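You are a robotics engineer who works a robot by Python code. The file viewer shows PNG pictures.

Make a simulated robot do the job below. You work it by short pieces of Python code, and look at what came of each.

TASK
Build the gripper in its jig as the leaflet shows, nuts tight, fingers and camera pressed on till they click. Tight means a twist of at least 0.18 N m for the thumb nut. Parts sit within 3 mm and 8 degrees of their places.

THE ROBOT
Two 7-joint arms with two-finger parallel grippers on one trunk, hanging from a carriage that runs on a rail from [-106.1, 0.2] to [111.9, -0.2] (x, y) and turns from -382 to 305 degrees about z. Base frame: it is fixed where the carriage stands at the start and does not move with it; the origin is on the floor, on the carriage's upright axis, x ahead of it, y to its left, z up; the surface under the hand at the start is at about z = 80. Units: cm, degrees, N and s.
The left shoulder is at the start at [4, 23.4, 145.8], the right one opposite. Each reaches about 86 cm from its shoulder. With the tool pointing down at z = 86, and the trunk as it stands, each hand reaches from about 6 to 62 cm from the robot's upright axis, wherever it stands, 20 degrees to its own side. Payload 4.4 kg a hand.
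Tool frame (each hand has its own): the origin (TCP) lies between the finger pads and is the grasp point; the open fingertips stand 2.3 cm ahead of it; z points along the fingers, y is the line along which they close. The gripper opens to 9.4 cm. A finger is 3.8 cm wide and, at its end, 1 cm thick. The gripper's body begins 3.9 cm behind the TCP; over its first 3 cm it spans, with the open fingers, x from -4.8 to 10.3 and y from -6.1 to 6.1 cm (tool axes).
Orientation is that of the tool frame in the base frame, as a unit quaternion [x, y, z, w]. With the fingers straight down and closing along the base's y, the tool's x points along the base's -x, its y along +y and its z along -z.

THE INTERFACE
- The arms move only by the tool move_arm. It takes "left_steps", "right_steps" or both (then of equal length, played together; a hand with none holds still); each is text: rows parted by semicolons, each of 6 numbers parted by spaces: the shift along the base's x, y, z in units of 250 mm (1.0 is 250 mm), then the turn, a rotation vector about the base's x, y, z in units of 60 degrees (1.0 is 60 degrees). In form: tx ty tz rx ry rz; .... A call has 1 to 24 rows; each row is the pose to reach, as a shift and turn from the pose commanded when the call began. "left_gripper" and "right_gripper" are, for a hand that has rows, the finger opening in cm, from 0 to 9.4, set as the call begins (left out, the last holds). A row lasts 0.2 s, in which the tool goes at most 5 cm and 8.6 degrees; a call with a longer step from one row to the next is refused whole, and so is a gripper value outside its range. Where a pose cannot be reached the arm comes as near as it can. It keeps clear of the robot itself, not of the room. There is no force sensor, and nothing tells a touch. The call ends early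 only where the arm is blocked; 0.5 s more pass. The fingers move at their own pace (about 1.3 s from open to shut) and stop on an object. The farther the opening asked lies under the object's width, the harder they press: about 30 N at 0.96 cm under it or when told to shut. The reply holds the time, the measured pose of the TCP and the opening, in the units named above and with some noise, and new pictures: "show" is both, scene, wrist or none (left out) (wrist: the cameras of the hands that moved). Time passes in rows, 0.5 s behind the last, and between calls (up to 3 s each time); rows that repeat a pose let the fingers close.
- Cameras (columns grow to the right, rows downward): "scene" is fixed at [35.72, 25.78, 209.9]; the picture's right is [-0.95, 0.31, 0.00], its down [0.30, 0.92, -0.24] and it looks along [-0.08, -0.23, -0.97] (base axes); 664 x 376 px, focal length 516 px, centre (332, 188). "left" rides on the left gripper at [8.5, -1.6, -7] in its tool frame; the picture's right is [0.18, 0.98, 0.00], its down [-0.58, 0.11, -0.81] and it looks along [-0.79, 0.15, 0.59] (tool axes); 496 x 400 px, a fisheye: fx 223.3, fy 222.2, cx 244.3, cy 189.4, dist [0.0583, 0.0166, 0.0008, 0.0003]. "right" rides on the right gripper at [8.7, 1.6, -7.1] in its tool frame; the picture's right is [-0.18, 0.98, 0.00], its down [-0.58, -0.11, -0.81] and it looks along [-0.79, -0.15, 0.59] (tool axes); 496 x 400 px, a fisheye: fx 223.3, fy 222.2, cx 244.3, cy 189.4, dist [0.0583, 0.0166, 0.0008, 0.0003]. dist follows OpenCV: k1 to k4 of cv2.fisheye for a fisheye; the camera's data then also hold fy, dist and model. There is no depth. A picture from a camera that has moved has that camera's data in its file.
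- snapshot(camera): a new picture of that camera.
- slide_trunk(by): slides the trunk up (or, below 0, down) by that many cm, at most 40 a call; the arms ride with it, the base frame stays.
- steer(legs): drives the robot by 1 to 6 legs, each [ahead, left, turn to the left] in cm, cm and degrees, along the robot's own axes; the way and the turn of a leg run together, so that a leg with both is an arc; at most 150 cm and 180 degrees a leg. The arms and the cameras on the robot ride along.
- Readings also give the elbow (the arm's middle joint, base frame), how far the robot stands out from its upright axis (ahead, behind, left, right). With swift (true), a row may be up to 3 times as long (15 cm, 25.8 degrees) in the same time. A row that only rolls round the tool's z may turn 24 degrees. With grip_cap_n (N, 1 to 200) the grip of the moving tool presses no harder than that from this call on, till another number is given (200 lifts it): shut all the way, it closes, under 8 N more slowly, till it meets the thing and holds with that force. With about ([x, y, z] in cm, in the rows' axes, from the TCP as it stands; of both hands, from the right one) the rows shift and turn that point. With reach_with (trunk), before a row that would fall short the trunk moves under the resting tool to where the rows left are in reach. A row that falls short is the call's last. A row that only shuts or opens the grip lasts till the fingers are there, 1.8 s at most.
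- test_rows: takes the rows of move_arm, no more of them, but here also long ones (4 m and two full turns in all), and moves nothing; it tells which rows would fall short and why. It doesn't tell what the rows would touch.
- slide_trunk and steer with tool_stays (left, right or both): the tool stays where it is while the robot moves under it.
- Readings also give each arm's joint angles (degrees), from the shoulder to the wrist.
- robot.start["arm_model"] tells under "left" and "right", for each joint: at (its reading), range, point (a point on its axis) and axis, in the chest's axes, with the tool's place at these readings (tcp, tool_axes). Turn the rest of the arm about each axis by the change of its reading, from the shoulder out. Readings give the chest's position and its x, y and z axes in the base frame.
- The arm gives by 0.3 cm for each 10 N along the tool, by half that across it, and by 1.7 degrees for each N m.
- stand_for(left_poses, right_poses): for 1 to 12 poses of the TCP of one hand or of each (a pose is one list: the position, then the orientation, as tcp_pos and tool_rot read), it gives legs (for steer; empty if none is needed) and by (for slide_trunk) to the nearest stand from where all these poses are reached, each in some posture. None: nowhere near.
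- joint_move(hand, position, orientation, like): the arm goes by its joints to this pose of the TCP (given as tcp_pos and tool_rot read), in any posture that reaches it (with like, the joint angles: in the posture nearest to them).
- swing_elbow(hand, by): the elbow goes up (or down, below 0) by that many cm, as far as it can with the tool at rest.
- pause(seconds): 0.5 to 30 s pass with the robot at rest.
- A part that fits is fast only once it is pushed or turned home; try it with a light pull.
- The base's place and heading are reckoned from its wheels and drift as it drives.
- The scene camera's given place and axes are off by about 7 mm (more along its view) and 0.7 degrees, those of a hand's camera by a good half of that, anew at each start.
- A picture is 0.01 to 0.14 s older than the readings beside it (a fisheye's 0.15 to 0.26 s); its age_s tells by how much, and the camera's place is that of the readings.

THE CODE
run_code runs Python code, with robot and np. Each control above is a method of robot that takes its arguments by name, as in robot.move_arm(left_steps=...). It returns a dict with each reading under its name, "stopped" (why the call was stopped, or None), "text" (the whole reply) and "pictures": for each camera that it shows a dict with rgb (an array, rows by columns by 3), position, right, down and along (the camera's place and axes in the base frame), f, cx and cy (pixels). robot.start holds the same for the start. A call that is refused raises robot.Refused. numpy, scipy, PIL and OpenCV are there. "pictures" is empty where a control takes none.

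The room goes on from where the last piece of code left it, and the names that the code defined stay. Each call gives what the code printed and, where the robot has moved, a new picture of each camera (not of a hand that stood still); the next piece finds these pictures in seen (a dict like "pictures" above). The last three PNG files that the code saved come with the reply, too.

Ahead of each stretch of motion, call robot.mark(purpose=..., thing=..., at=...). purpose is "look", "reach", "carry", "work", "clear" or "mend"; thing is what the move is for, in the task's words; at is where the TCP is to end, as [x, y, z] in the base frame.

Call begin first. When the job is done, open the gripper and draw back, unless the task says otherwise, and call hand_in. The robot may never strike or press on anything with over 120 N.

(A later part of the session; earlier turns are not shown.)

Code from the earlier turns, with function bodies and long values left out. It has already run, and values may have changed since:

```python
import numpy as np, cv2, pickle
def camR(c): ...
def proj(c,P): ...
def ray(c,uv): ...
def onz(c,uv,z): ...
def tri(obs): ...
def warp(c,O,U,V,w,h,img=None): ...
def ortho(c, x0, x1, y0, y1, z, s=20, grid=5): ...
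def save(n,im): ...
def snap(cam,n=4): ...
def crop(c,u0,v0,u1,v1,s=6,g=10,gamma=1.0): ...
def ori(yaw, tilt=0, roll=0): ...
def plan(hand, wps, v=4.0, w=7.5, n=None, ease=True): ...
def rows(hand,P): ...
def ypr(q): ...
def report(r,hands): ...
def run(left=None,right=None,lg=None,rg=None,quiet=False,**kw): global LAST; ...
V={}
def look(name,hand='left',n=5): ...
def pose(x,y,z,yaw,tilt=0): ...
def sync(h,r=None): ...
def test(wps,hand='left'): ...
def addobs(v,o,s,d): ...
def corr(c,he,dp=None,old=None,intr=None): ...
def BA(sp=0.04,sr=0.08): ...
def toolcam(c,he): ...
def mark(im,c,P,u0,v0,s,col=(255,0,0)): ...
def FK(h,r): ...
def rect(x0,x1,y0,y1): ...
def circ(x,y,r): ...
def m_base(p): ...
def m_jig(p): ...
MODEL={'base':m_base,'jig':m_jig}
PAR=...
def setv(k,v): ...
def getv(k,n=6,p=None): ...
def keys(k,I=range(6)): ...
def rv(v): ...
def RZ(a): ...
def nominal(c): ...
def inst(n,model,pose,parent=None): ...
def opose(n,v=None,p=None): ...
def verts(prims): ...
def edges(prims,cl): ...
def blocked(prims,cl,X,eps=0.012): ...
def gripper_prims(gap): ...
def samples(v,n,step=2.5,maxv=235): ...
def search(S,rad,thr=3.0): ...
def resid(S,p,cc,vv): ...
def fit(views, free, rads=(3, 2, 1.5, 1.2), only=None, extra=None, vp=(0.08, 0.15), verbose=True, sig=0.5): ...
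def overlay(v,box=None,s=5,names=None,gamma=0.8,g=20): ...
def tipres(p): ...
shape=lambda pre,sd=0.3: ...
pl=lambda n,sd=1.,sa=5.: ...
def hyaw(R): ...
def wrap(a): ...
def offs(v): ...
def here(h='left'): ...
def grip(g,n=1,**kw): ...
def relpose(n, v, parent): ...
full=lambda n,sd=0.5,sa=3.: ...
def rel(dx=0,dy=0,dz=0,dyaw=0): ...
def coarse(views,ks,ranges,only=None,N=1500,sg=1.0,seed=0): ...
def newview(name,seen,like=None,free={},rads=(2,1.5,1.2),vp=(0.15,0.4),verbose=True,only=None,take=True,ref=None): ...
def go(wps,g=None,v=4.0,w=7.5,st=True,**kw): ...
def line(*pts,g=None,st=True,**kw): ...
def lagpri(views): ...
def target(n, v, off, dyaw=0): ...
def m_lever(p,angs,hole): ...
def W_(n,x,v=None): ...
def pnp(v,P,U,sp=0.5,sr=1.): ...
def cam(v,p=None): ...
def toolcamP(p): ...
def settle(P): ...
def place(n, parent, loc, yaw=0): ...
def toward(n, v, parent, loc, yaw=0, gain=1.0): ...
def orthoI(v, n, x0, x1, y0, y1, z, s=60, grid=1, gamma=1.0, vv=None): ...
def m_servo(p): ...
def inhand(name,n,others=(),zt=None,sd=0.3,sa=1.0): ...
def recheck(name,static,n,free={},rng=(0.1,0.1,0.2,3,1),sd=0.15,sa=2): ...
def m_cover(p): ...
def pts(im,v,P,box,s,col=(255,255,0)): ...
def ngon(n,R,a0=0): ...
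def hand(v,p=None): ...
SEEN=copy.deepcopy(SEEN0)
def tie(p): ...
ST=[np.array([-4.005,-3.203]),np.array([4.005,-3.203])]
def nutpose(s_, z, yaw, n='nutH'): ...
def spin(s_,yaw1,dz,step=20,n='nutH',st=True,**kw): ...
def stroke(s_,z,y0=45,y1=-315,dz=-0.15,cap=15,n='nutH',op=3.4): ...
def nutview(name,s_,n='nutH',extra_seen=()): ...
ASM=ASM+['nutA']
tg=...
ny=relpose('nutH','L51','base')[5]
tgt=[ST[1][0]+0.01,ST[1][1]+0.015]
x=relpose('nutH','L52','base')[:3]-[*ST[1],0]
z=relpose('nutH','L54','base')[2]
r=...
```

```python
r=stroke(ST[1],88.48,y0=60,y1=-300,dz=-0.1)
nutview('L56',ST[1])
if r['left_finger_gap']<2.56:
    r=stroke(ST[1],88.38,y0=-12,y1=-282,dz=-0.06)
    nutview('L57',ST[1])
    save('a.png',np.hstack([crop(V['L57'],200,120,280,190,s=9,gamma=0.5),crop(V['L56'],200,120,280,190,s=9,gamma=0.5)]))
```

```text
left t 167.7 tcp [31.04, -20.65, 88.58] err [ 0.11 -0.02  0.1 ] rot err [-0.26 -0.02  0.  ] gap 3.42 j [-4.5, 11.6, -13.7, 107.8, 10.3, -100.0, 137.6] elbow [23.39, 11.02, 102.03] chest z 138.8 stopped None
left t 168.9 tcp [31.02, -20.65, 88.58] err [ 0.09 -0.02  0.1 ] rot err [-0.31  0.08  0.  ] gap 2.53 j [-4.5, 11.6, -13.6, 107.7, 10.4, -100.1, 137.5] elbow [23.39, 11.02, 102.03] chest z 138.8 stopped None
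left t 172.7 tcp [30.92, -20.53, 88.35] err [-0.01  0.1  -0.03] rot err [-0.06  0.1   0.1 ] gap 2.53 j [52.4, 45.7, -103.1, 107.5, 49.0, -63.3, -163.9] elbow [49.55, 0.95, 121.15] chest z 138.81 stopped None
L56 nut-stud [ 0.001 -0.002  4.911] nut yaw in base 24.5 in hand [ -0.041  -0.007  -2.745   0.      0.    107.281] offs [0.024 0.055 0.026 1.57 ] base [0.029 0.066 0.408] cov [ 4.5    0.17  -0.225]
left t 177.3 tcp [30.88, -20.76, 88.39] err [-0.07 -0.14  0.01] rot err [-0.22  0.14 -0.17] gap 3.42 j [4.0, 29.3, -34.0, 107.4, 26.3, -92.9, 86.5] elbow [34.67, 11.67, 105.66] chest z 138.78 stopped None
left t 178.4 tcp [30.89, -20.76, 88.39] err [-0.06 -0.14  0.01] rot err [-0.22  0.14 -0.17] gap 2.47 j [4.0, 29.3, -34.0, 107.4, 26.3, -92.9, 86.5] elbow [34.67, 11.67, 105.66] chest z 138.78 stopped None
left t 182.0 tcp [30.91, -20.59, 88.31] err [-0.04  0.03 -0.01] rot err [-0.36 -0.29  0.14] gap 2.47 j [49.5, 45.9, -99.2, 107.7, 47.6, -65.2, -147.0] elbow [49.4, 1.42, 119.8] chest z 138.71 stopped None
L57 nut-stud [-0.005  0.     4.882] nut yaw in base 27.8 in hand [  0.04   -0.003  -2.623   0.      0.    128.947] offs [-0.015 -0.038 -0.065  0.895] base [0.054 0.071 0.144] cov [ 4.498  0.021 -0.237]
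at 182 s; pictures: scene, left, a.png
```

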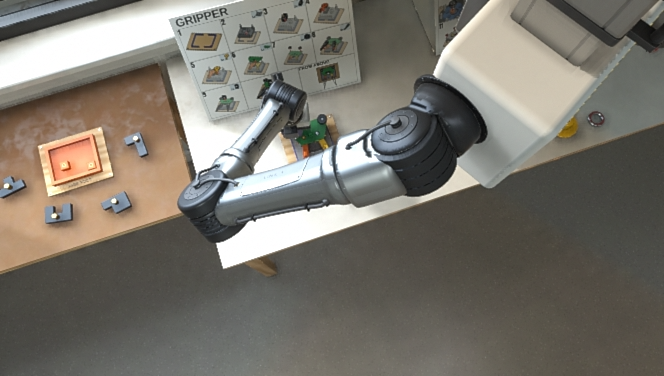

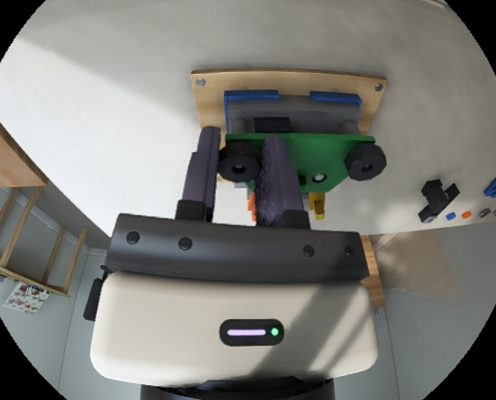

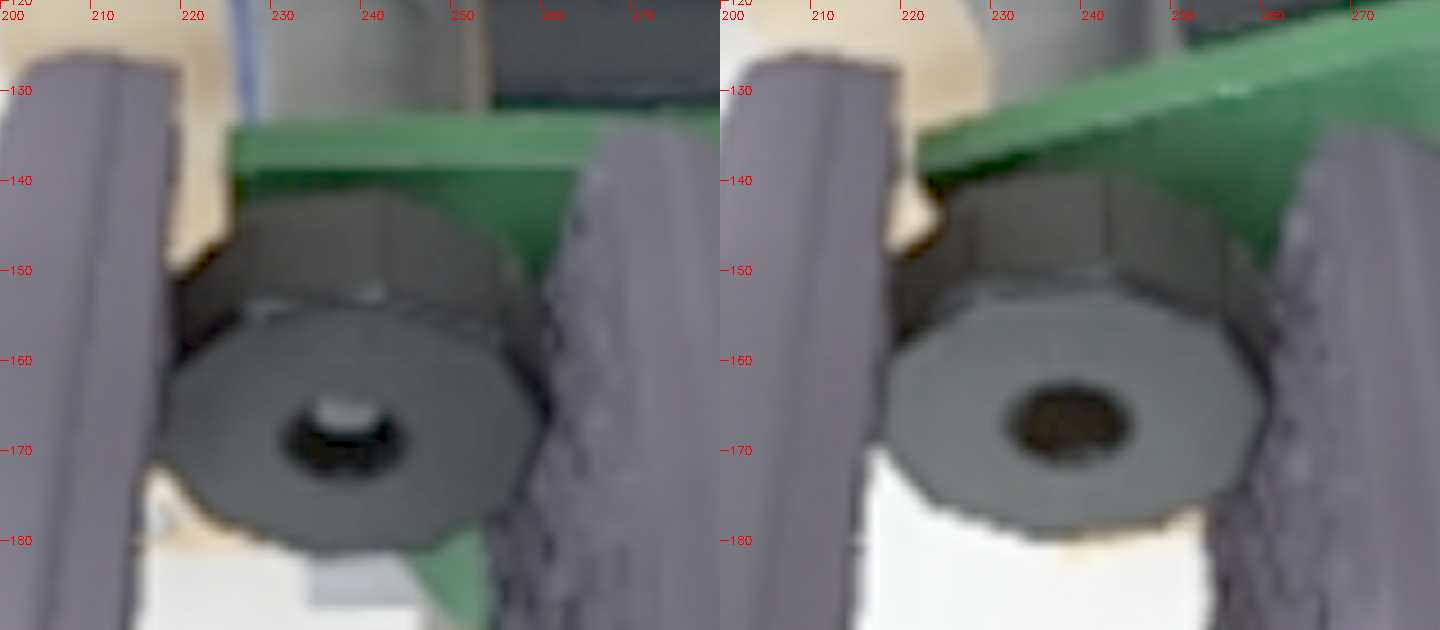

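```python
r=stroke(ST[1],88.33,y0=-66,y1=-264,dz=-0.03)
nutview('L58',ST[1])
save('a.png',np.hstack([crop(V['L58'],200,120,280,190,s=9,gamma=0.5),crop(V['L57'],200,120,280,190,s=9,gamma=0.5)]))
```

```text
left t 185.3 tcp [31.08, -20.73, 88.3] err [ 0.12 -0.1  -0.03] rot err [ 0.48  0.1  -0.08] gap 3.43 j [13.3, 38.0, -49.1, 107.4, 34.8, -86.9, 43.6] elbow [40.75, 10.33, 109.16] chest z 138.72 stopped None
left t 186.3 tcp [30.9, -20.75, 88.39] err [-0.06 -0.12  0.06] rot err [0.22 0.13 0.08] gap 2.51 j [13.2, 37.8, -49.1, 107.4, 34.6, -86.9, 43.9] elbow [40.2, 10.33, 109.05] chest z 138.72 stopped None
left t 188.8 tcp [30.84, -20.68, 88.33] err [-0.12 -0.05  0.03] rot err [-0.25  0.07 -0.16] gap 2.59 j [47.0, 46.2, -95.9, 107.4, 47.5, -66.2, -131.2] elbow [49.14, 2.01, 119.51] chest z 138.89 stopped None
L58 nut-stud [ 0.008 -0.001  4.807] nut yaw in base 13.5 in hand [  0.074  -0.001  -2.711   0.      0.    132.488] offs [ 0.015 -0.038 -0.033  0.989] base [0.046 0.1   0.034] cov [ 4.497  0.039 -0.098]
at 189 s; pictures: scene, left, a.png
```

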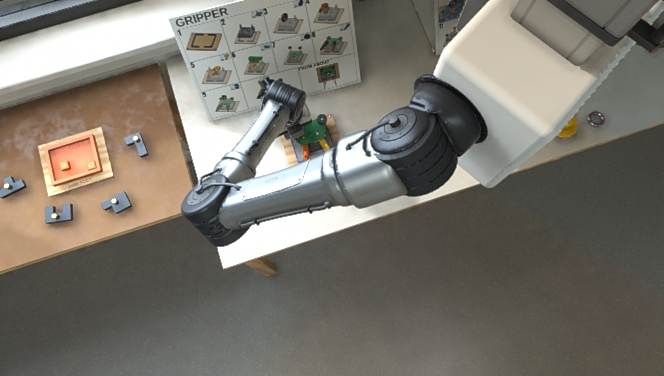

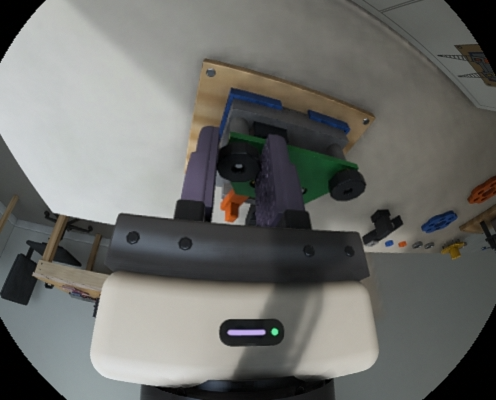

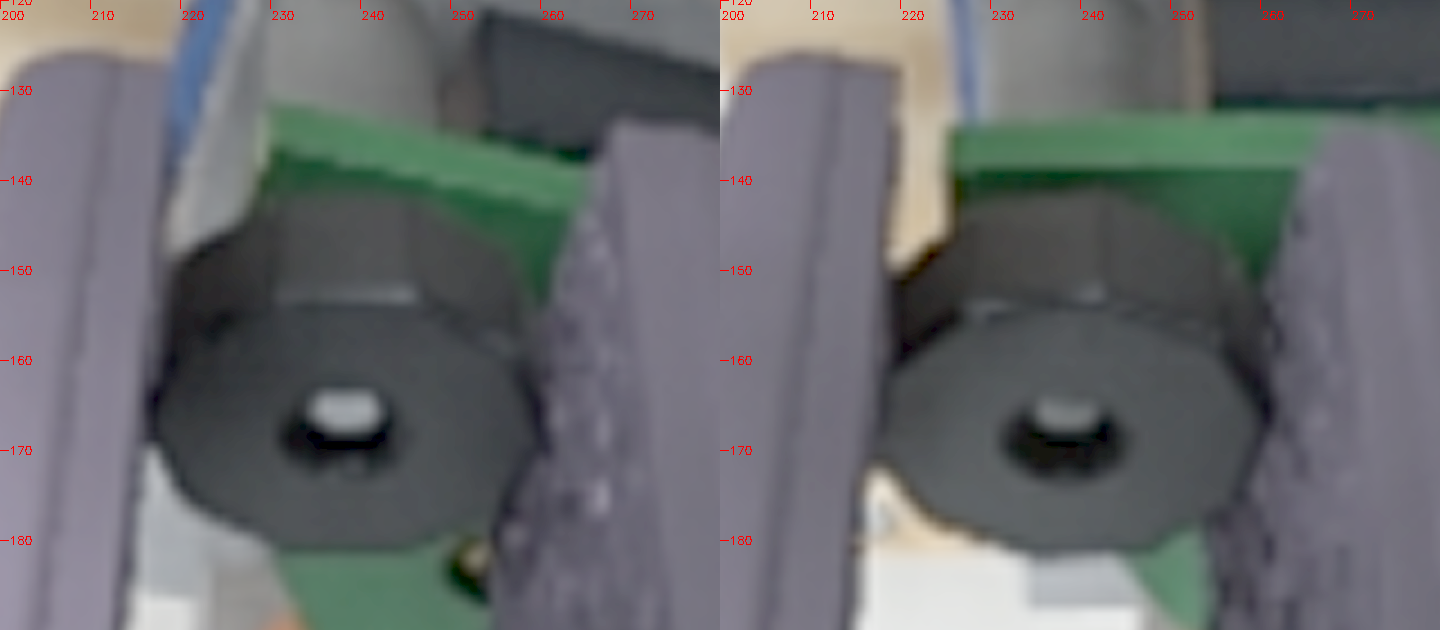

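```python
r=spin(ST[1],-274,0,step=3.4)
def yawview(name):
    newview(name,ASM,vp=(0.1,0.3),free={**pl('base',0.04,0.3),name+'.5':(0,1.5)},verbose=False); print(name,'offs',offs(name),'base',getv('base')[[0,1,5]])
yawview('L59')
robot.mark(purpose='clear',thing='second thumb nut',at=list(here()[:3]+[0,0,3]))
r=grip(3.6,grip_cap_n=200)
yawview('L60')
save('a.png',np.hstack([crop(V['L59'],200,120,280,190,s=9,gamma=0.5),crop(V['L60'],200,120,280,190,s=9,gamma=0.5)]))
```

```text
left t 190.0 tcp [30.81, -20.75, 88.27] err [-0.13 -0.07 -0.03] rot err [-0.16  0.17  0.51] gap 2.53 j [48.6, 45.8, -97.9, 107.2, 48.1, -65.6, -139.8] elbow [49.52, 1.76, 119.5] chest z 138.89 stopped None
L59 offs [-0.03  -0.11  -0.027  1.404] base [ 0.013  0.085 -0.124]
left t 190.8 tcp [31.09, -20.68, 88.34] err [0.15 0.   0.04] rot err [-0.08  0.08  0.03] gap 3.63 j [48.7, 46.0, -98.0, 107.2, 48.1, -65.4, -140.4] elbow [49.49, 2.16, 120.07] chest z 138.89 stopped None
L60 offs [ 0.179 -0.034 -0.019  0.875] base [ 0.032  0.055 -0.064]
at 191 s; pictures: scene, left, a.png
```

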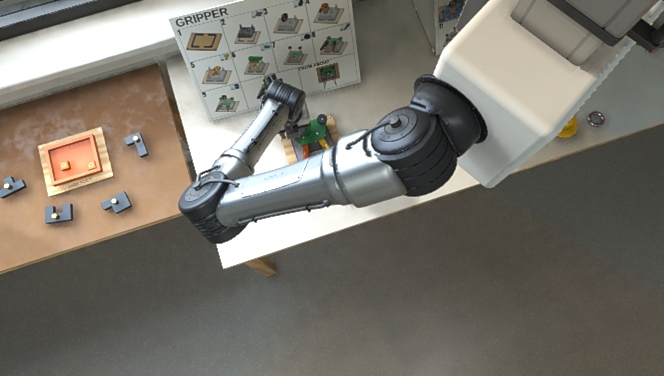

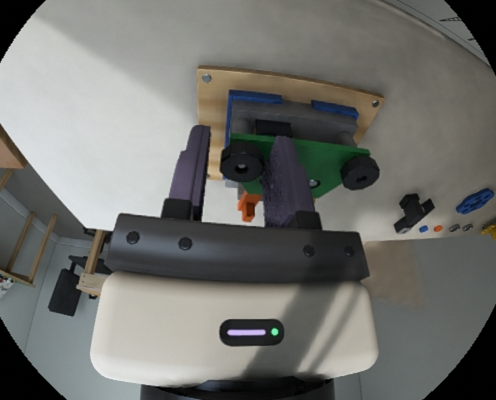

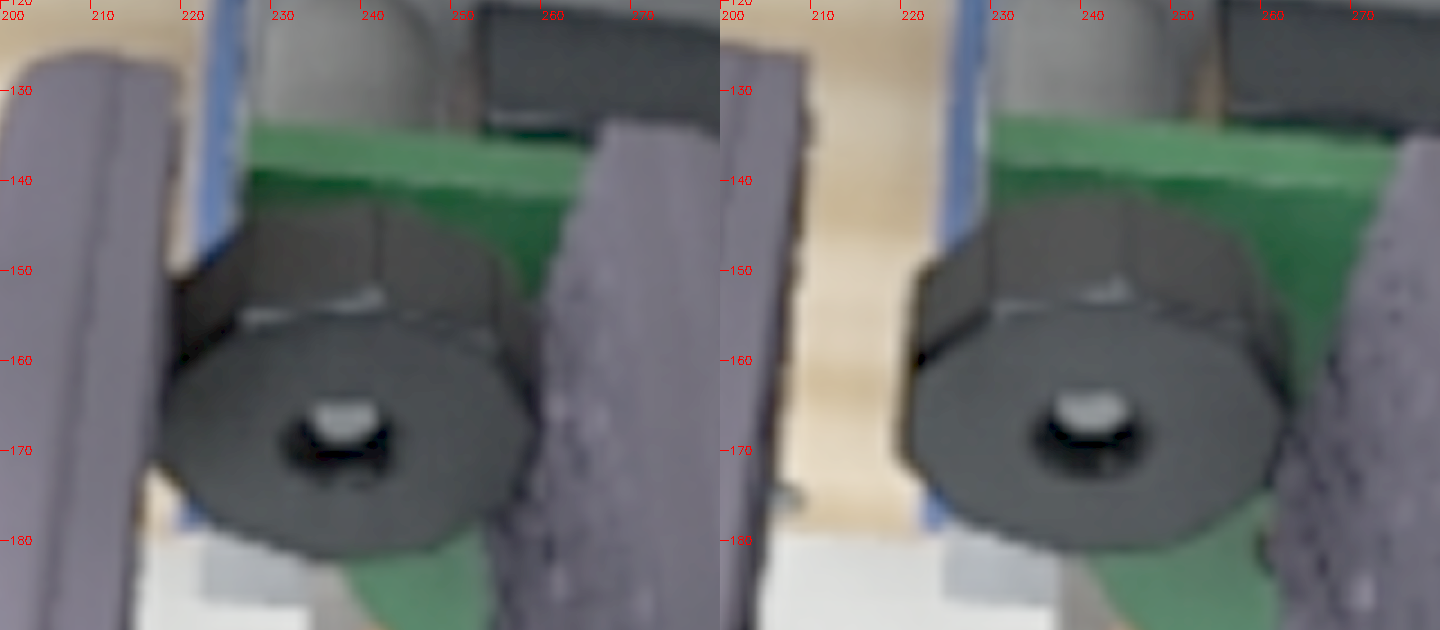

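```python
inst('nutB','nut',[*ST[1],4.85,0,0,13],'base'); ASM=ASM+['nutB']
z=PAR['zt']+2.0
save('a.png',np.hstack([ortho(cam(v),20,28,-11,1.5,z,s=55,grid=1) for v in('L20','L23','L33')]))
save('b.png',np.hstack([crop(V['L20'],295,5,435,65,s=9,gamma=0.6)]))
save('c.png',np.hstack([ortho(cam(v),-4,3,-12,1,z,s=55,grid=1) for v in('L49','L50','L39')]))
```

```text
at 191 s; pictures: a.png, b.png, c.png
```

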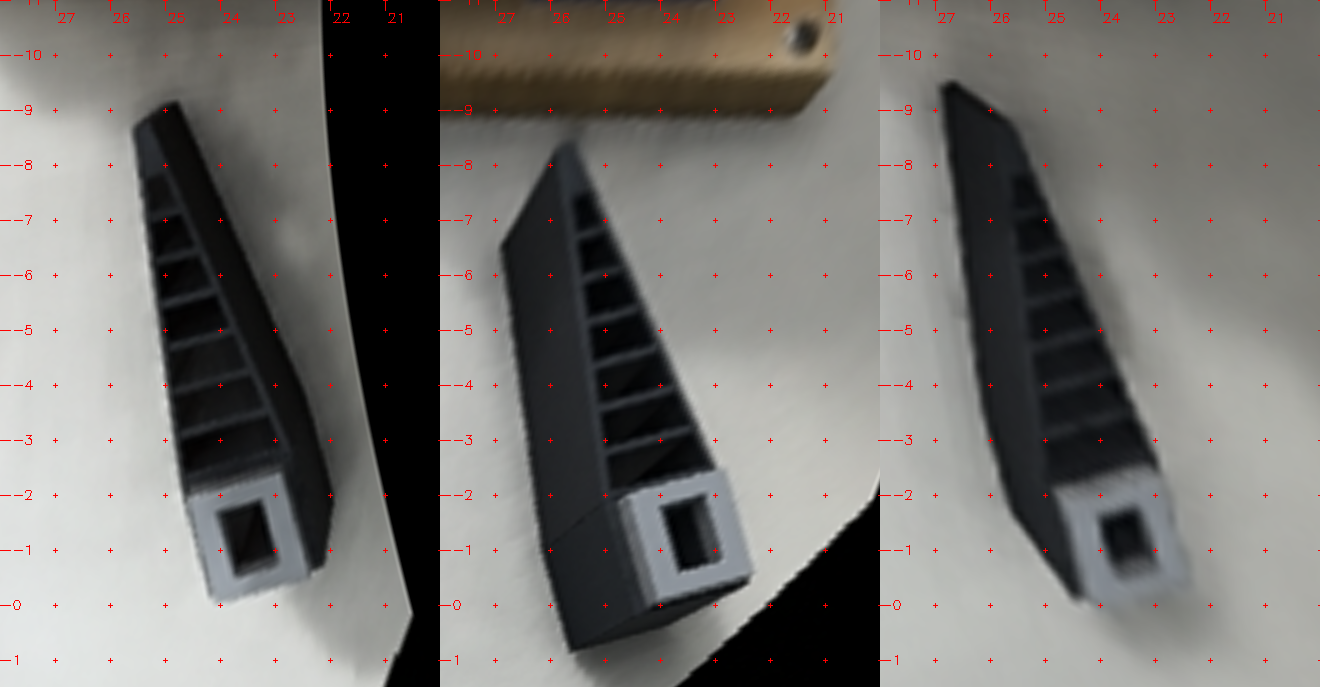

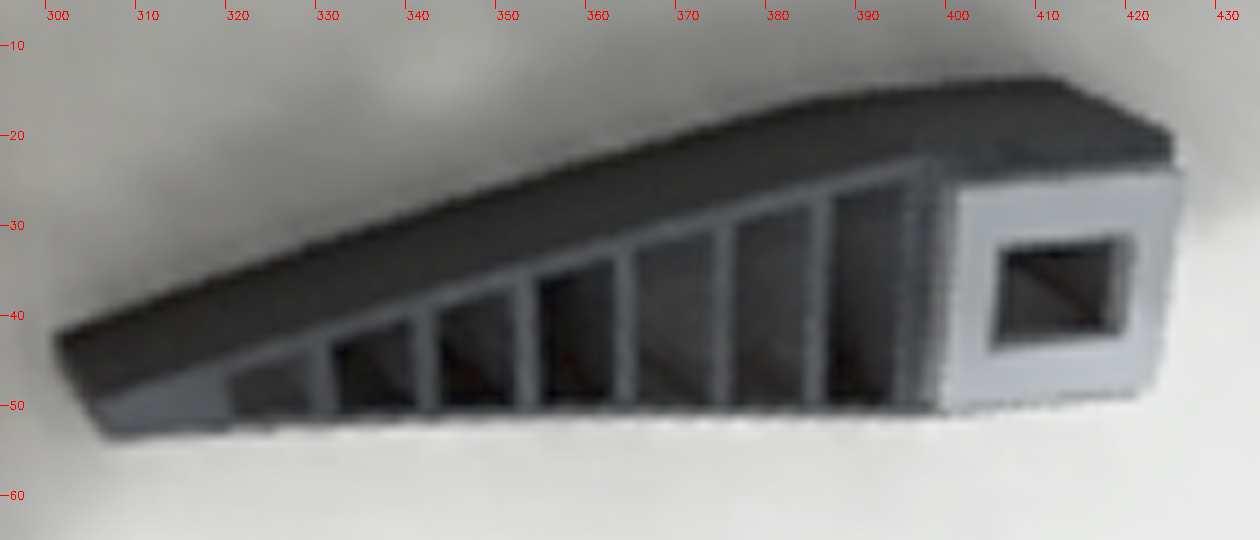

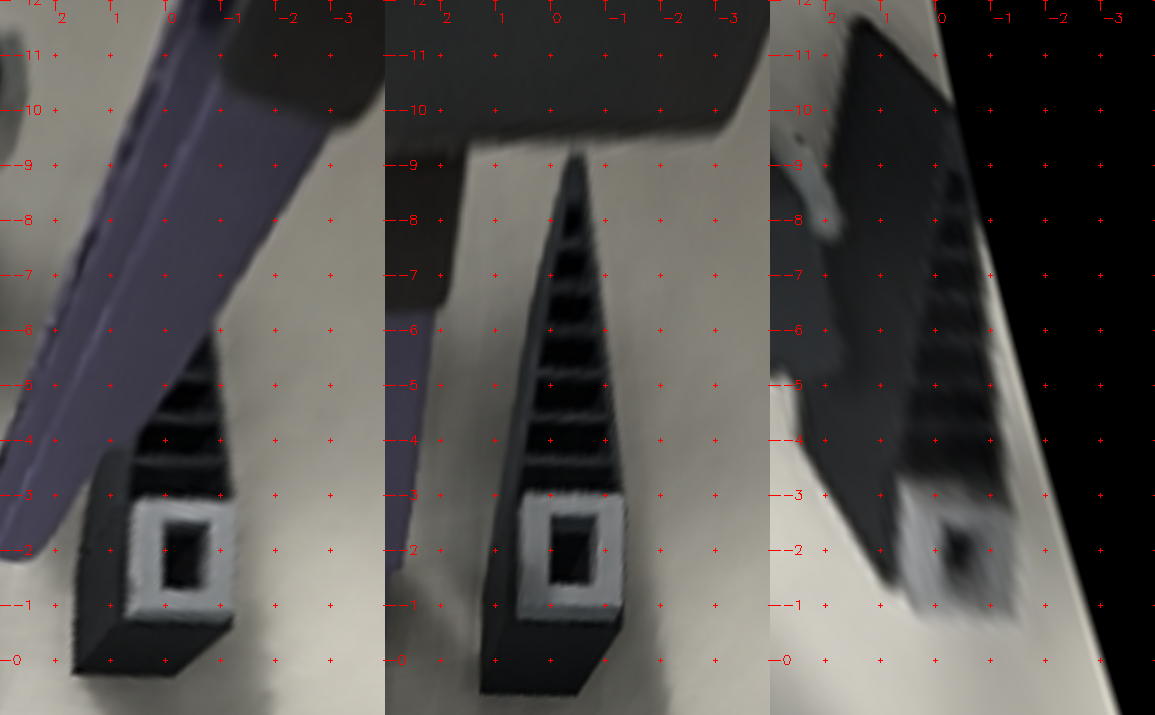

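```python
def m_finger(p):
    a,b0,b1,L,t,h=p['f.a'],p['f.b0'],p['f.b1'],p['f.L'],p['f.t'],p['f.h']
    P=np.array([[-a,-b0],[a,-b0],[a,b1],[t,L],[-t,L],[-a,b1]])
    return [(P,0,h,'tbvo'),(rect(-p['f.ca'],p['f.ca'],-p['f.cb'],p['f.cb']),h,p['f.H'],'to'),(rect(-p['f.ha'],p['f.ha'],-p['f.hb'],p['f.hb']),p['f.H'],p['f.H'],'t')]
MODEL['finger']=m_finger
PAR.update({'f.a':0.97,'f.b0':1.1,'f.b1':1.15,'f.L':7.8,'f.t':0.15,'f.h':1.8,'f.ca':0.88,'f.cb':1.02,'f.H':2.0,'f.ha':0.43,'f.hb':0.63})
inst('f10','finger',[23.5,-1.22,0,0,0,194.3]); inst('f20','finger',[-0.37,-1.95,0,0,0,179])
FV=['L8c','L10','L14','L17','L20','L22','L23','L25','L29','L33','L35','L49']
for v in FV: SEEN[v]=[n for n in SEEN[v] if n!='f10']+['f10']
for v in('L49','L50'): SEEN[v].append('f20')
coarse(FV,keys('f10',[0,1,5]),[0.2,0.2,1.5],only=['f10']); coarse(['L49','L50'],keys('f20',[0,1,5]),[0.2,0.2,2],only=['f20'])
fit(FV+['L50'],{**pl('f10'),**pl('f20'),**shape('f',0.15)},only=['f10','f20'],vp=None,rads=(2,1.5,1.2))
save('a.png',np.hstack([overlay('L23',(10,20,110,155),s=6,names=['f10']),overlay('L49',(125,90,200,180),s=9,names=['f20'])]))
FOFF=[0,0,-2.95]
tg=target('f10',None,FOFF,-90); tg[3]-=PAR['yo.0']; print(tg)
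robot.mark(purpose='reach',thing='first finger',at=list(tg[:3]))
p=here(); wp=[(p[0],p[1],91,p[3]),(27,-9,91.3,-264),(tg[0],tg[1],86.3,tg[3])]; print(test(wp+[tg]))
```

```text
f10.0=23.493(0.003) f10.1=-1.280(0.005) f10.5=195.509(0.039) f20.0=-0.370(0.005) f20.1=-1.932(0.007) f20.5=178.424(0.109) f.a=1.090(0.004) f.b0=1.115(0.007) f.b1=1.117(0.032) f.L=7.685(0.009) f.t=0.168(0.004) f.h=1.733(0.004) f.ca=0.907(0.005) f.cb=1.004(0.005) f.H=2.065(0.004) f.ha=0.424(0.006) f.hb=0.617(0.008)
L8c [ 0.023  0.006  0.043 -0.058  0.009 -0.209] n 128 mad 0.24
L10 [-0.07  -0.013  0.029 -0.222  0.005 -0.062] n 134 mad 0.28
L14 [ 0.004 -0.1    0.134  0.091 -0.011  0.094] n 117 mad 0.24
L17 [-0.019 -0.079  0.07  -0.044 -0.07  -0.006] n 127 mad 0.30
L20 [-0.027  0.078 -0.042 -0.051  0.011  0.08 ] n 172 mad 0.10
L22 [-0.051  0.016 -0.026 -0.011  0.051 -0.031] n 180 mad 0.12
L23 [-0.064  0.014 -0.042  0.02  -0.033  0.13 ] n 196 mad 0.10
L25 [-0.027 -0.01  -0.047  0.025 -0.023 -0.397] n 105 mad 0.20
L29 [-0.019 -0.007 -0.003 -0.017  0.035 -0.132] n 110 mad 0.18
L33 [ 0.018  0.03   0.036  0.044 -0.114  0.395] n 93 mad 0.67
L35 [ 0.061  0.036 -0.01   0.009 -0.033  0.073] n 99 mad 0.21
L49 [ 0.006  0.025  0.03   0.006 -0.118  0.006] n 204 mad 0.49
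L50 [ 0.032  0.029  0.004 -0.015 -0.008  0.063] n 152 mad 0.24
[  23.493   -1.28    82.855 -255.262    0.       0.   ]
every row is in reach
at 191 s; pictures: scene, a.png
```

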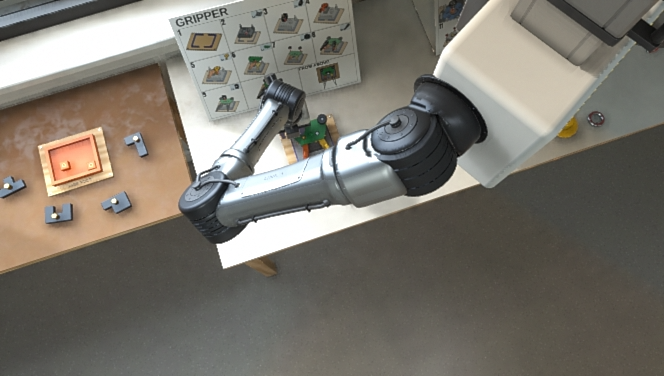

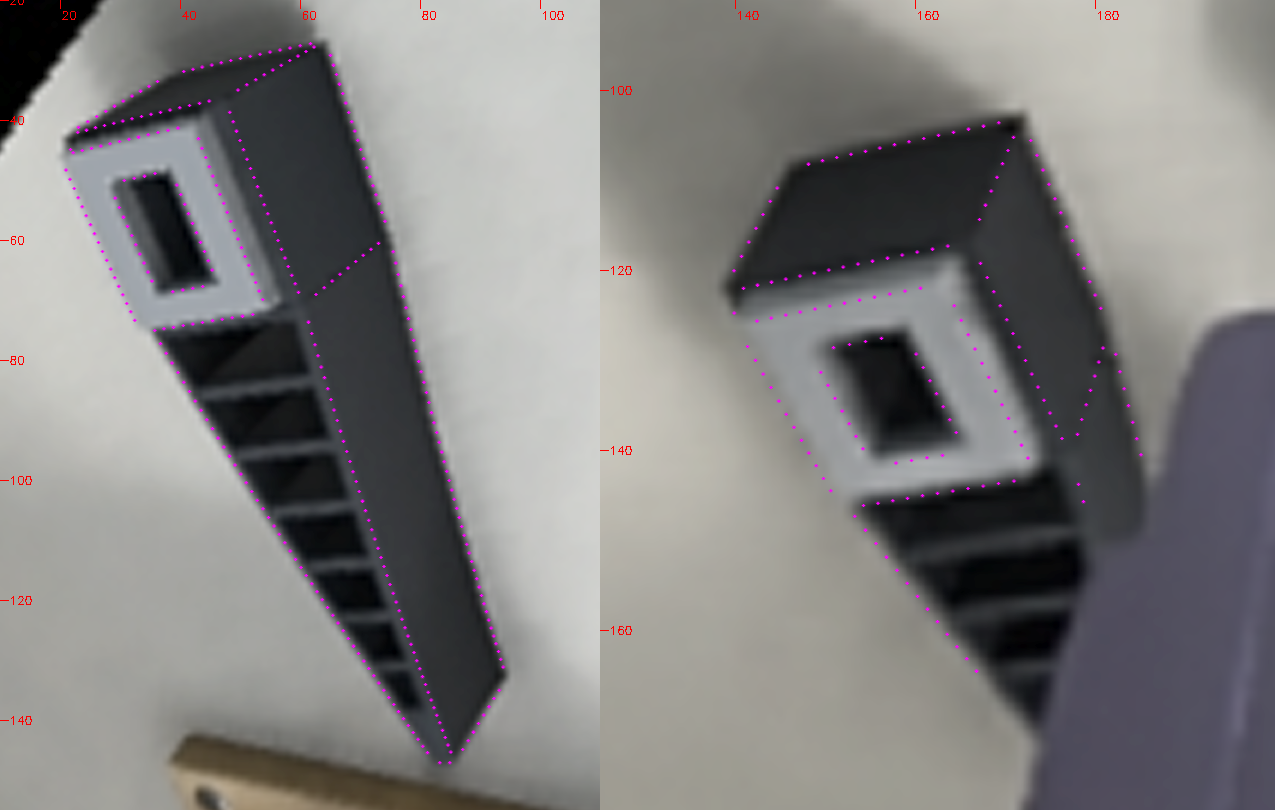

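```python
p=here()
r=go([(p[0],p[1],91,p[3]),(25.8,-7.5,91,-260)],v=3.5)
newview('L61',ASM+['f10'],vp=(0.07,0.15),free={**pl('base',0.05,0.3),**pl('or',0.04,1.5),**pl('ye',0.04,1.5),**pl('f10',0.1,1),**full('cov',0.03,0.4),'or.2':0.05,'ye.2':0.05})
print(offs('L61'))
save('a.png',overlay('L61',(120,0,360,170),s=5.5,gamma=0.8))
```

```text
left t 192.7 tcp [25.83, -7.51, 91.1] err [ 0.03 -0.01  0.1 ] rot err [-0.22 -0.26 -0.02] gap 3.63 j [37.2, 56.8, -99.8, 129.0, 30.3, -71.7, -113.5] elbow [49.7, 10.53, 119.98] chest z 138.89 stopped None
base.0=0.041(0.017) base.1=-0.035(0.012) base.5=0.112(0.152) or.0=1.858(0.035) or.1=-0.384(0.018) or.5=-12.983(0.500) ye.0=-1.811(0.021) ye.1=-0.411(0.016) ye.5=14.088(0.272) f10.0=23.499(0.026) f10.1=-1.293(0.028) f10.5=195.557(0.161) cov.0=0.023(0.018) cov.1=-0.031(0.015) cov.2=4.509(0.029) cov.3=0.012(0.397) cov.4=-0.029(0.394) cov.5=-0.474(0.337) or.2=3.566(0.046) ye.2=3.548(0.040)
L61 [ 0.019 -0.017  0.058 -0.019 -0.064  0.093] n 456 mad 0.18
[ 0.018 -0.068  0.139  0.87 ]
at 193 s; pictures: scene, left, a.png
```

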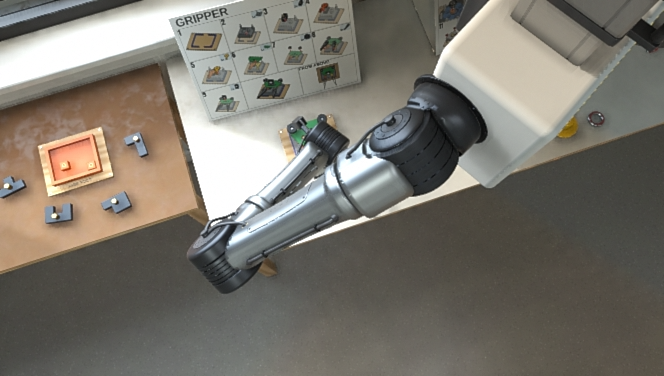

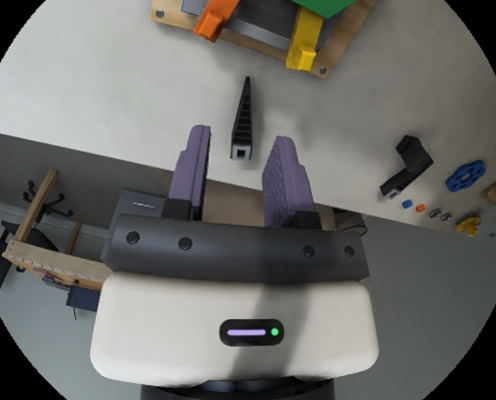

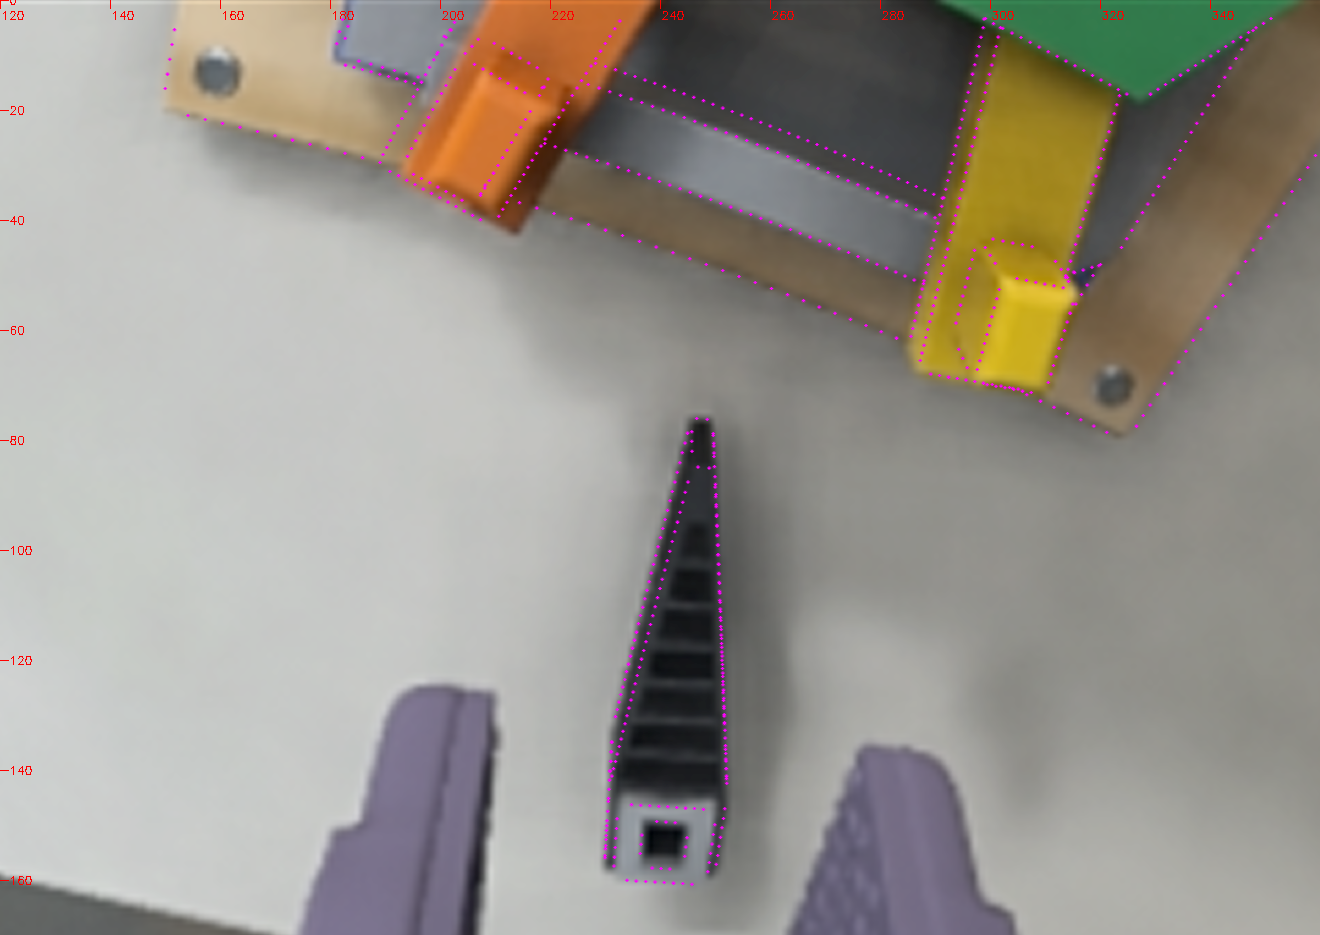

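```python
print(coarse(['L61'],keys('or',[0,1,5]),[0.05,0.05,4],only=['or']))
fit(['L61'],{**pl('base',0.05,0.3),**pl('or',0.04,1.5),**pl('ye',0.04,1.5)},vp=(0.07,0.15),rads=(1.5,1.2))
save('a.png',overlay('L61',(170,0,340,90),s=7,gamma=0.8))
for n in('or','ye'): print(n,relpose(n,'L61','base'),opose('base')[1].T@(W_(n,[0,4.5,0.73])-W_('base',[0,0,0])))
FOFF=[0,0,-2.87]
tg=target('f10',None,FOFF,-90); tg[3]-=PAR['yo.0']; tg[1]+=0.03
r=go([(tg[0]+0.15,tg[1]-0.4,86.5,tg[3]),tg],v=2.2,st=False)
r=grip(0)
inst('fH','finger',FOFF+[0,0,90],'hand')
inhand('L62','fH',['jig'],sd=0.2,sa=1)
save('b.png',overlay('L62',(180,0,320,200),s=4.5,gamma=0.7))
```

```text
(array([-0.07 ,  0.023,  2.008]), 172, 234)
base.0=0.047(0.016) base.1=-0.048(0.011) base.5=0.144(0.118) or.0=1.798(0.026) or.1=-0.369(0.012) or.5=-10.913(0.367) ye.0=-1.804(0.016) ye.1=-0.408(0.013) ye.5=14.179(0.261)
L61 [ 0.027 -0.033  0.063  0.023 -0.036  0.103] n 483 mad 0.17
or [  1.798  -0.369   3.566   0.078   0.173 -10.913] [2.652 4.049 4.299]
ye [-1.804 -0.408  3.548 -0.267 -0.125 14.179] [-2.907  3.958  4.255]
left t 194.5 tcp [23.46, -1.35, 82.82] err [-0.04 -0.09  0.05] rot err [-0.16 -0.02 -0.24] gap 3.63 j [25.7, 54.0, -102.8, 118.6, 17.0, -63.0, -104.7] elbow [47.4, 13.05, 116.5] chest z 138.89 stopped None
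left t 195.5 tcp [23.46, -1.35, 82.82] err [-0.04 -0.09  0.05] rot err [-0.16 -0.02 -0.24] gap 2.13 j [25.7, 54.0, -102.8, 118.6, 17.0, -63.0, -104.7] elbow [47.4, 13.05, 116.5] chest z 138.88 stopped None
fH.0=0.088(0.022) fH.1=0.041(0.009) fH.2=-3.233(0.020) fH.3=-0.843(0.264) fH.4=0.115(0.502) fH.5=88.713(0.121)
L62 [ 0.051 -0.003 -0.041  0.052 -0.022  0.032] n 167 mad 0.14
on table [  23.489   -1.231   -0.351    0.015   -0.895 -165.989]
at 196 s; pictures: scene, left, a.png, b.png
```

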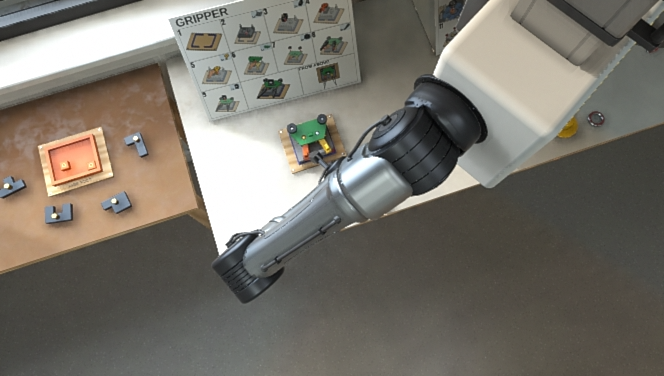

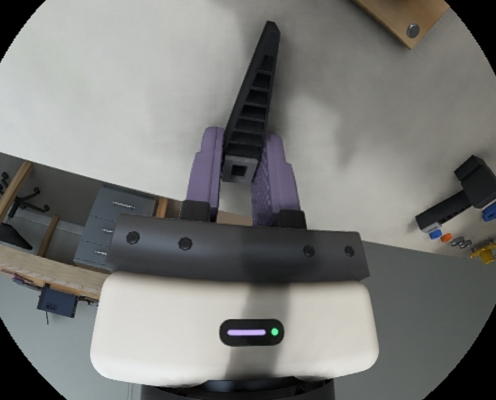

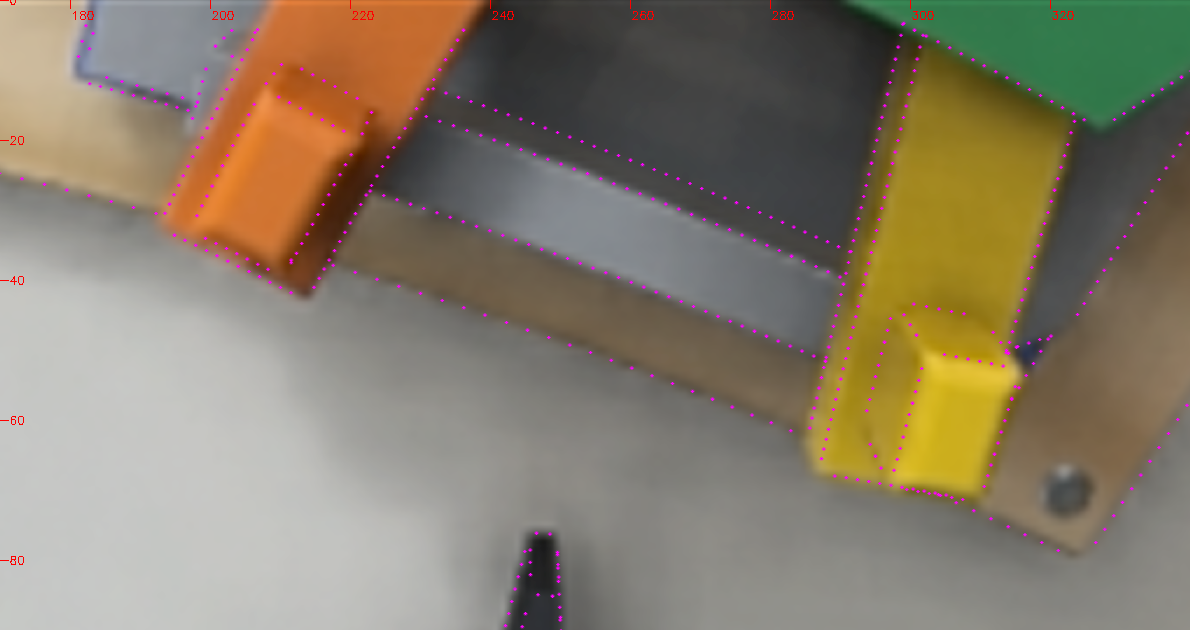

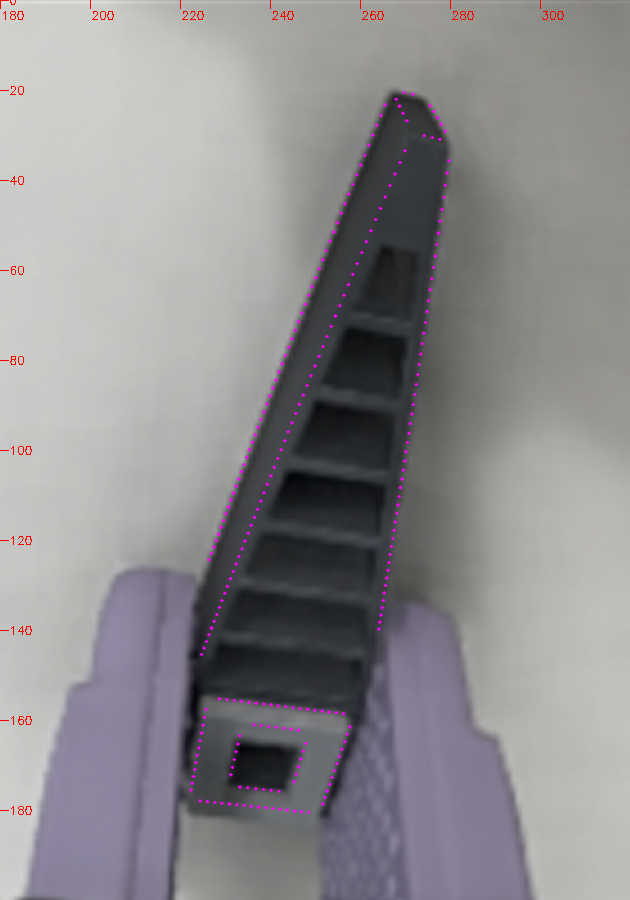

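```python
def m_finger(p):
    a,b0,b1,L,t,h=p['f.a'],p['f.b0'],p['f.b1'],p['f.L'],p['f.t'],p['f.h']
    P=np.array([[-a,-b0],[a,-b0],[a,b1],[t,L],[-t,L],[-a,b1]])
    return [(P,0,h,'tbvo'),(rect(-p['f.ca'],p['f.ca'],-p['f.cb'],p['f.cb']),h,p['f.H'],'tbo'),(rect(-p['f.ha'],p['f.ha'],-p['f.hb'],p['f.hb']),p['f.H'],p['f.H'],'t')]
MODEL['finger']=m_finger
setv('fH',[0.03,0.0,PAR['zt']-hand('L62')[0][2],0,0,89])
print(coarse(['L62'],keys('fH',[0,1,5]),[0.2,0.1,2],only=['fH'],sg=0.7))
fit(['L62'],{**full('fH',0.1,1),'fH.2':0.05,'fH.3':(0,0.3),'fH.4':(0,0.3)},vp=None,only=['fH'],rads=(1.5,1.2,1.0)); print(relpose('fH','L62',None))
save('b.png',np.hstack([overlay('L62',(205,120,280,195),s=9,gamma=0.7),overlay('L62',(235,10,310,85),s=9,gamma=0.7)]))
```

```text
(array([ 0.007, -0.011, -0.459]), 556, 584)
fH.0=0.029(0.014) fH.1=-0.008(0.008) fH.2=-2.857(0.017) fH.3=-0.069(0.186) fH.4=0.117(0.281) fH.5=88.714(0.096)
L62 [ 0.051 -0.003 -0.041  0.052 -0.022  0.032] n 150 mad 0.18
[  23.551   -1.275    0.025   -0.191   -0.15  -165.988]
at 196 s; pictures: b.png
```

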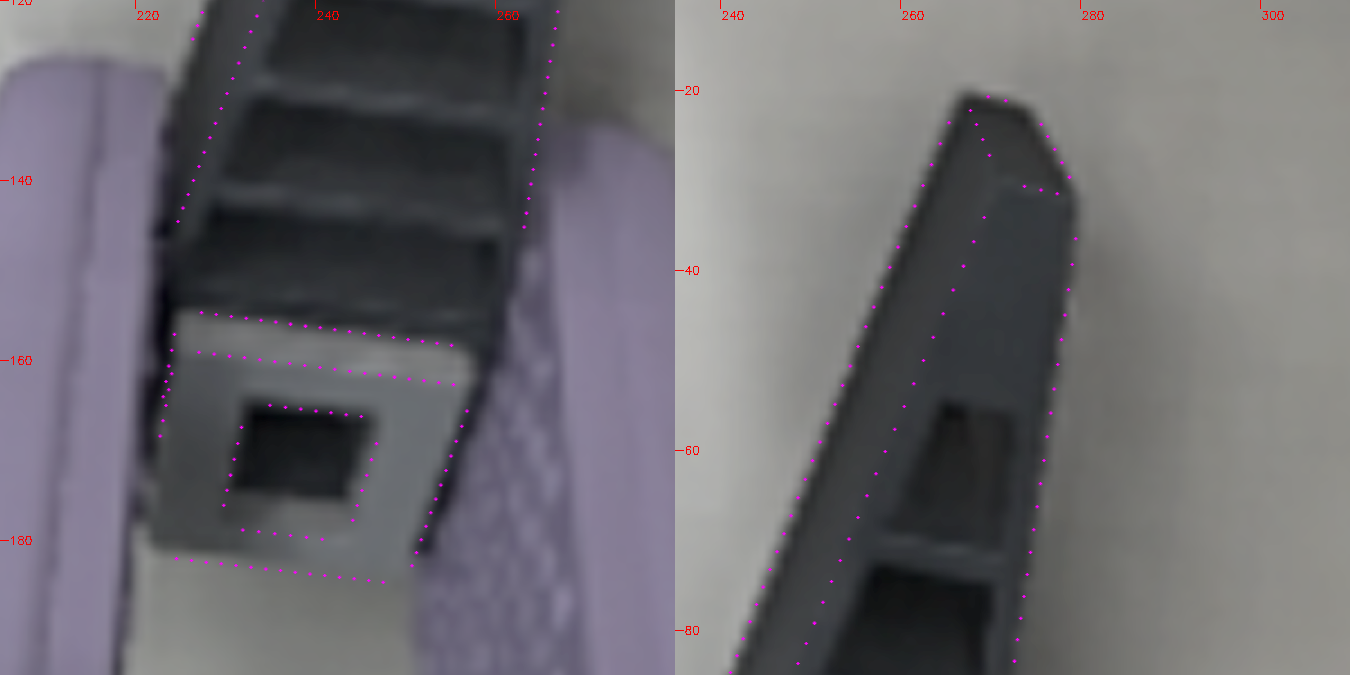

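```python
PAR['or.2']=3.52; PAR['ye.2']=3.52; PAR['or.3']=PAR['or.4']=PAR['ye.3']=PAR['ye.4']=0.
PG=[0,4.5]
tg=place('fH','or',PG+[2.15+0.55],0); tg[3]-=PAR['yo.0']; print(tg)
robot.mark(purpose='carry',thing='first finger',at=list(tg[:3]-[0,0,2]))
p=here(); wp=[(p[0]+0.2,p[1]-0.2,86.5,p[3]+14),(27,-7,90.8,-160),tg]; print(test(wp))
r=go(wp,v=3,w=8)
newview('L63',ASM+['fH'],vp=(0.07,0.15),free={**pl('base',0.05,0.3),**pl('ye',0.03,1),'or.5':1,**full('fH',0.03,0.3)})
print(relpose('fH','L63','or')-(PG+[0,0,0,0]),offs('L63'))
save('a.png',overlay('L63',(100,20,340,215),s=5.3,gamma=0.7))
```

```text
[  29.598  -13.472   89.826 -100.315    0.       0.   ]
every row is in reach
left t 200.2 tcp [29.52, -13.49, 89.93] err [-0.08 -0.02  0.1 ] rot err [0.   0.   0.09] gap 2.13 j [12.4, 49.7, -58.9, 119.5, 35.1, -81.6, 20.8] elbow [44.39, 14.53, 113.23] chest z 138.68 stopped None
base.0=0.050(0.017) base.1=-0.029(0.012) base.5=0.099(0.188) ye.0=-1.790(0.021) ye.1=-0.400(0.015) ye.5=14.072(0.372) or.5=-10.939(0.435) fH.0=0.036(0.012) fH.1=-0.001(0.007) fH.2=-2.893(0.013) fH.3=-0.276(0.159) fH.4=0.257(0.229) fH.5=88.797(0.076)
L63 [ 0.066  0.063 -0.037 -0.105 -0.162 -0.258] n 622 mad 0.25
[ 0.026  0.057  2.745  0.186  0.119 -0.008] [0.032 0.08  0.081 0.61 ]
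at 200 s; pictures: scene, left, a.png
```

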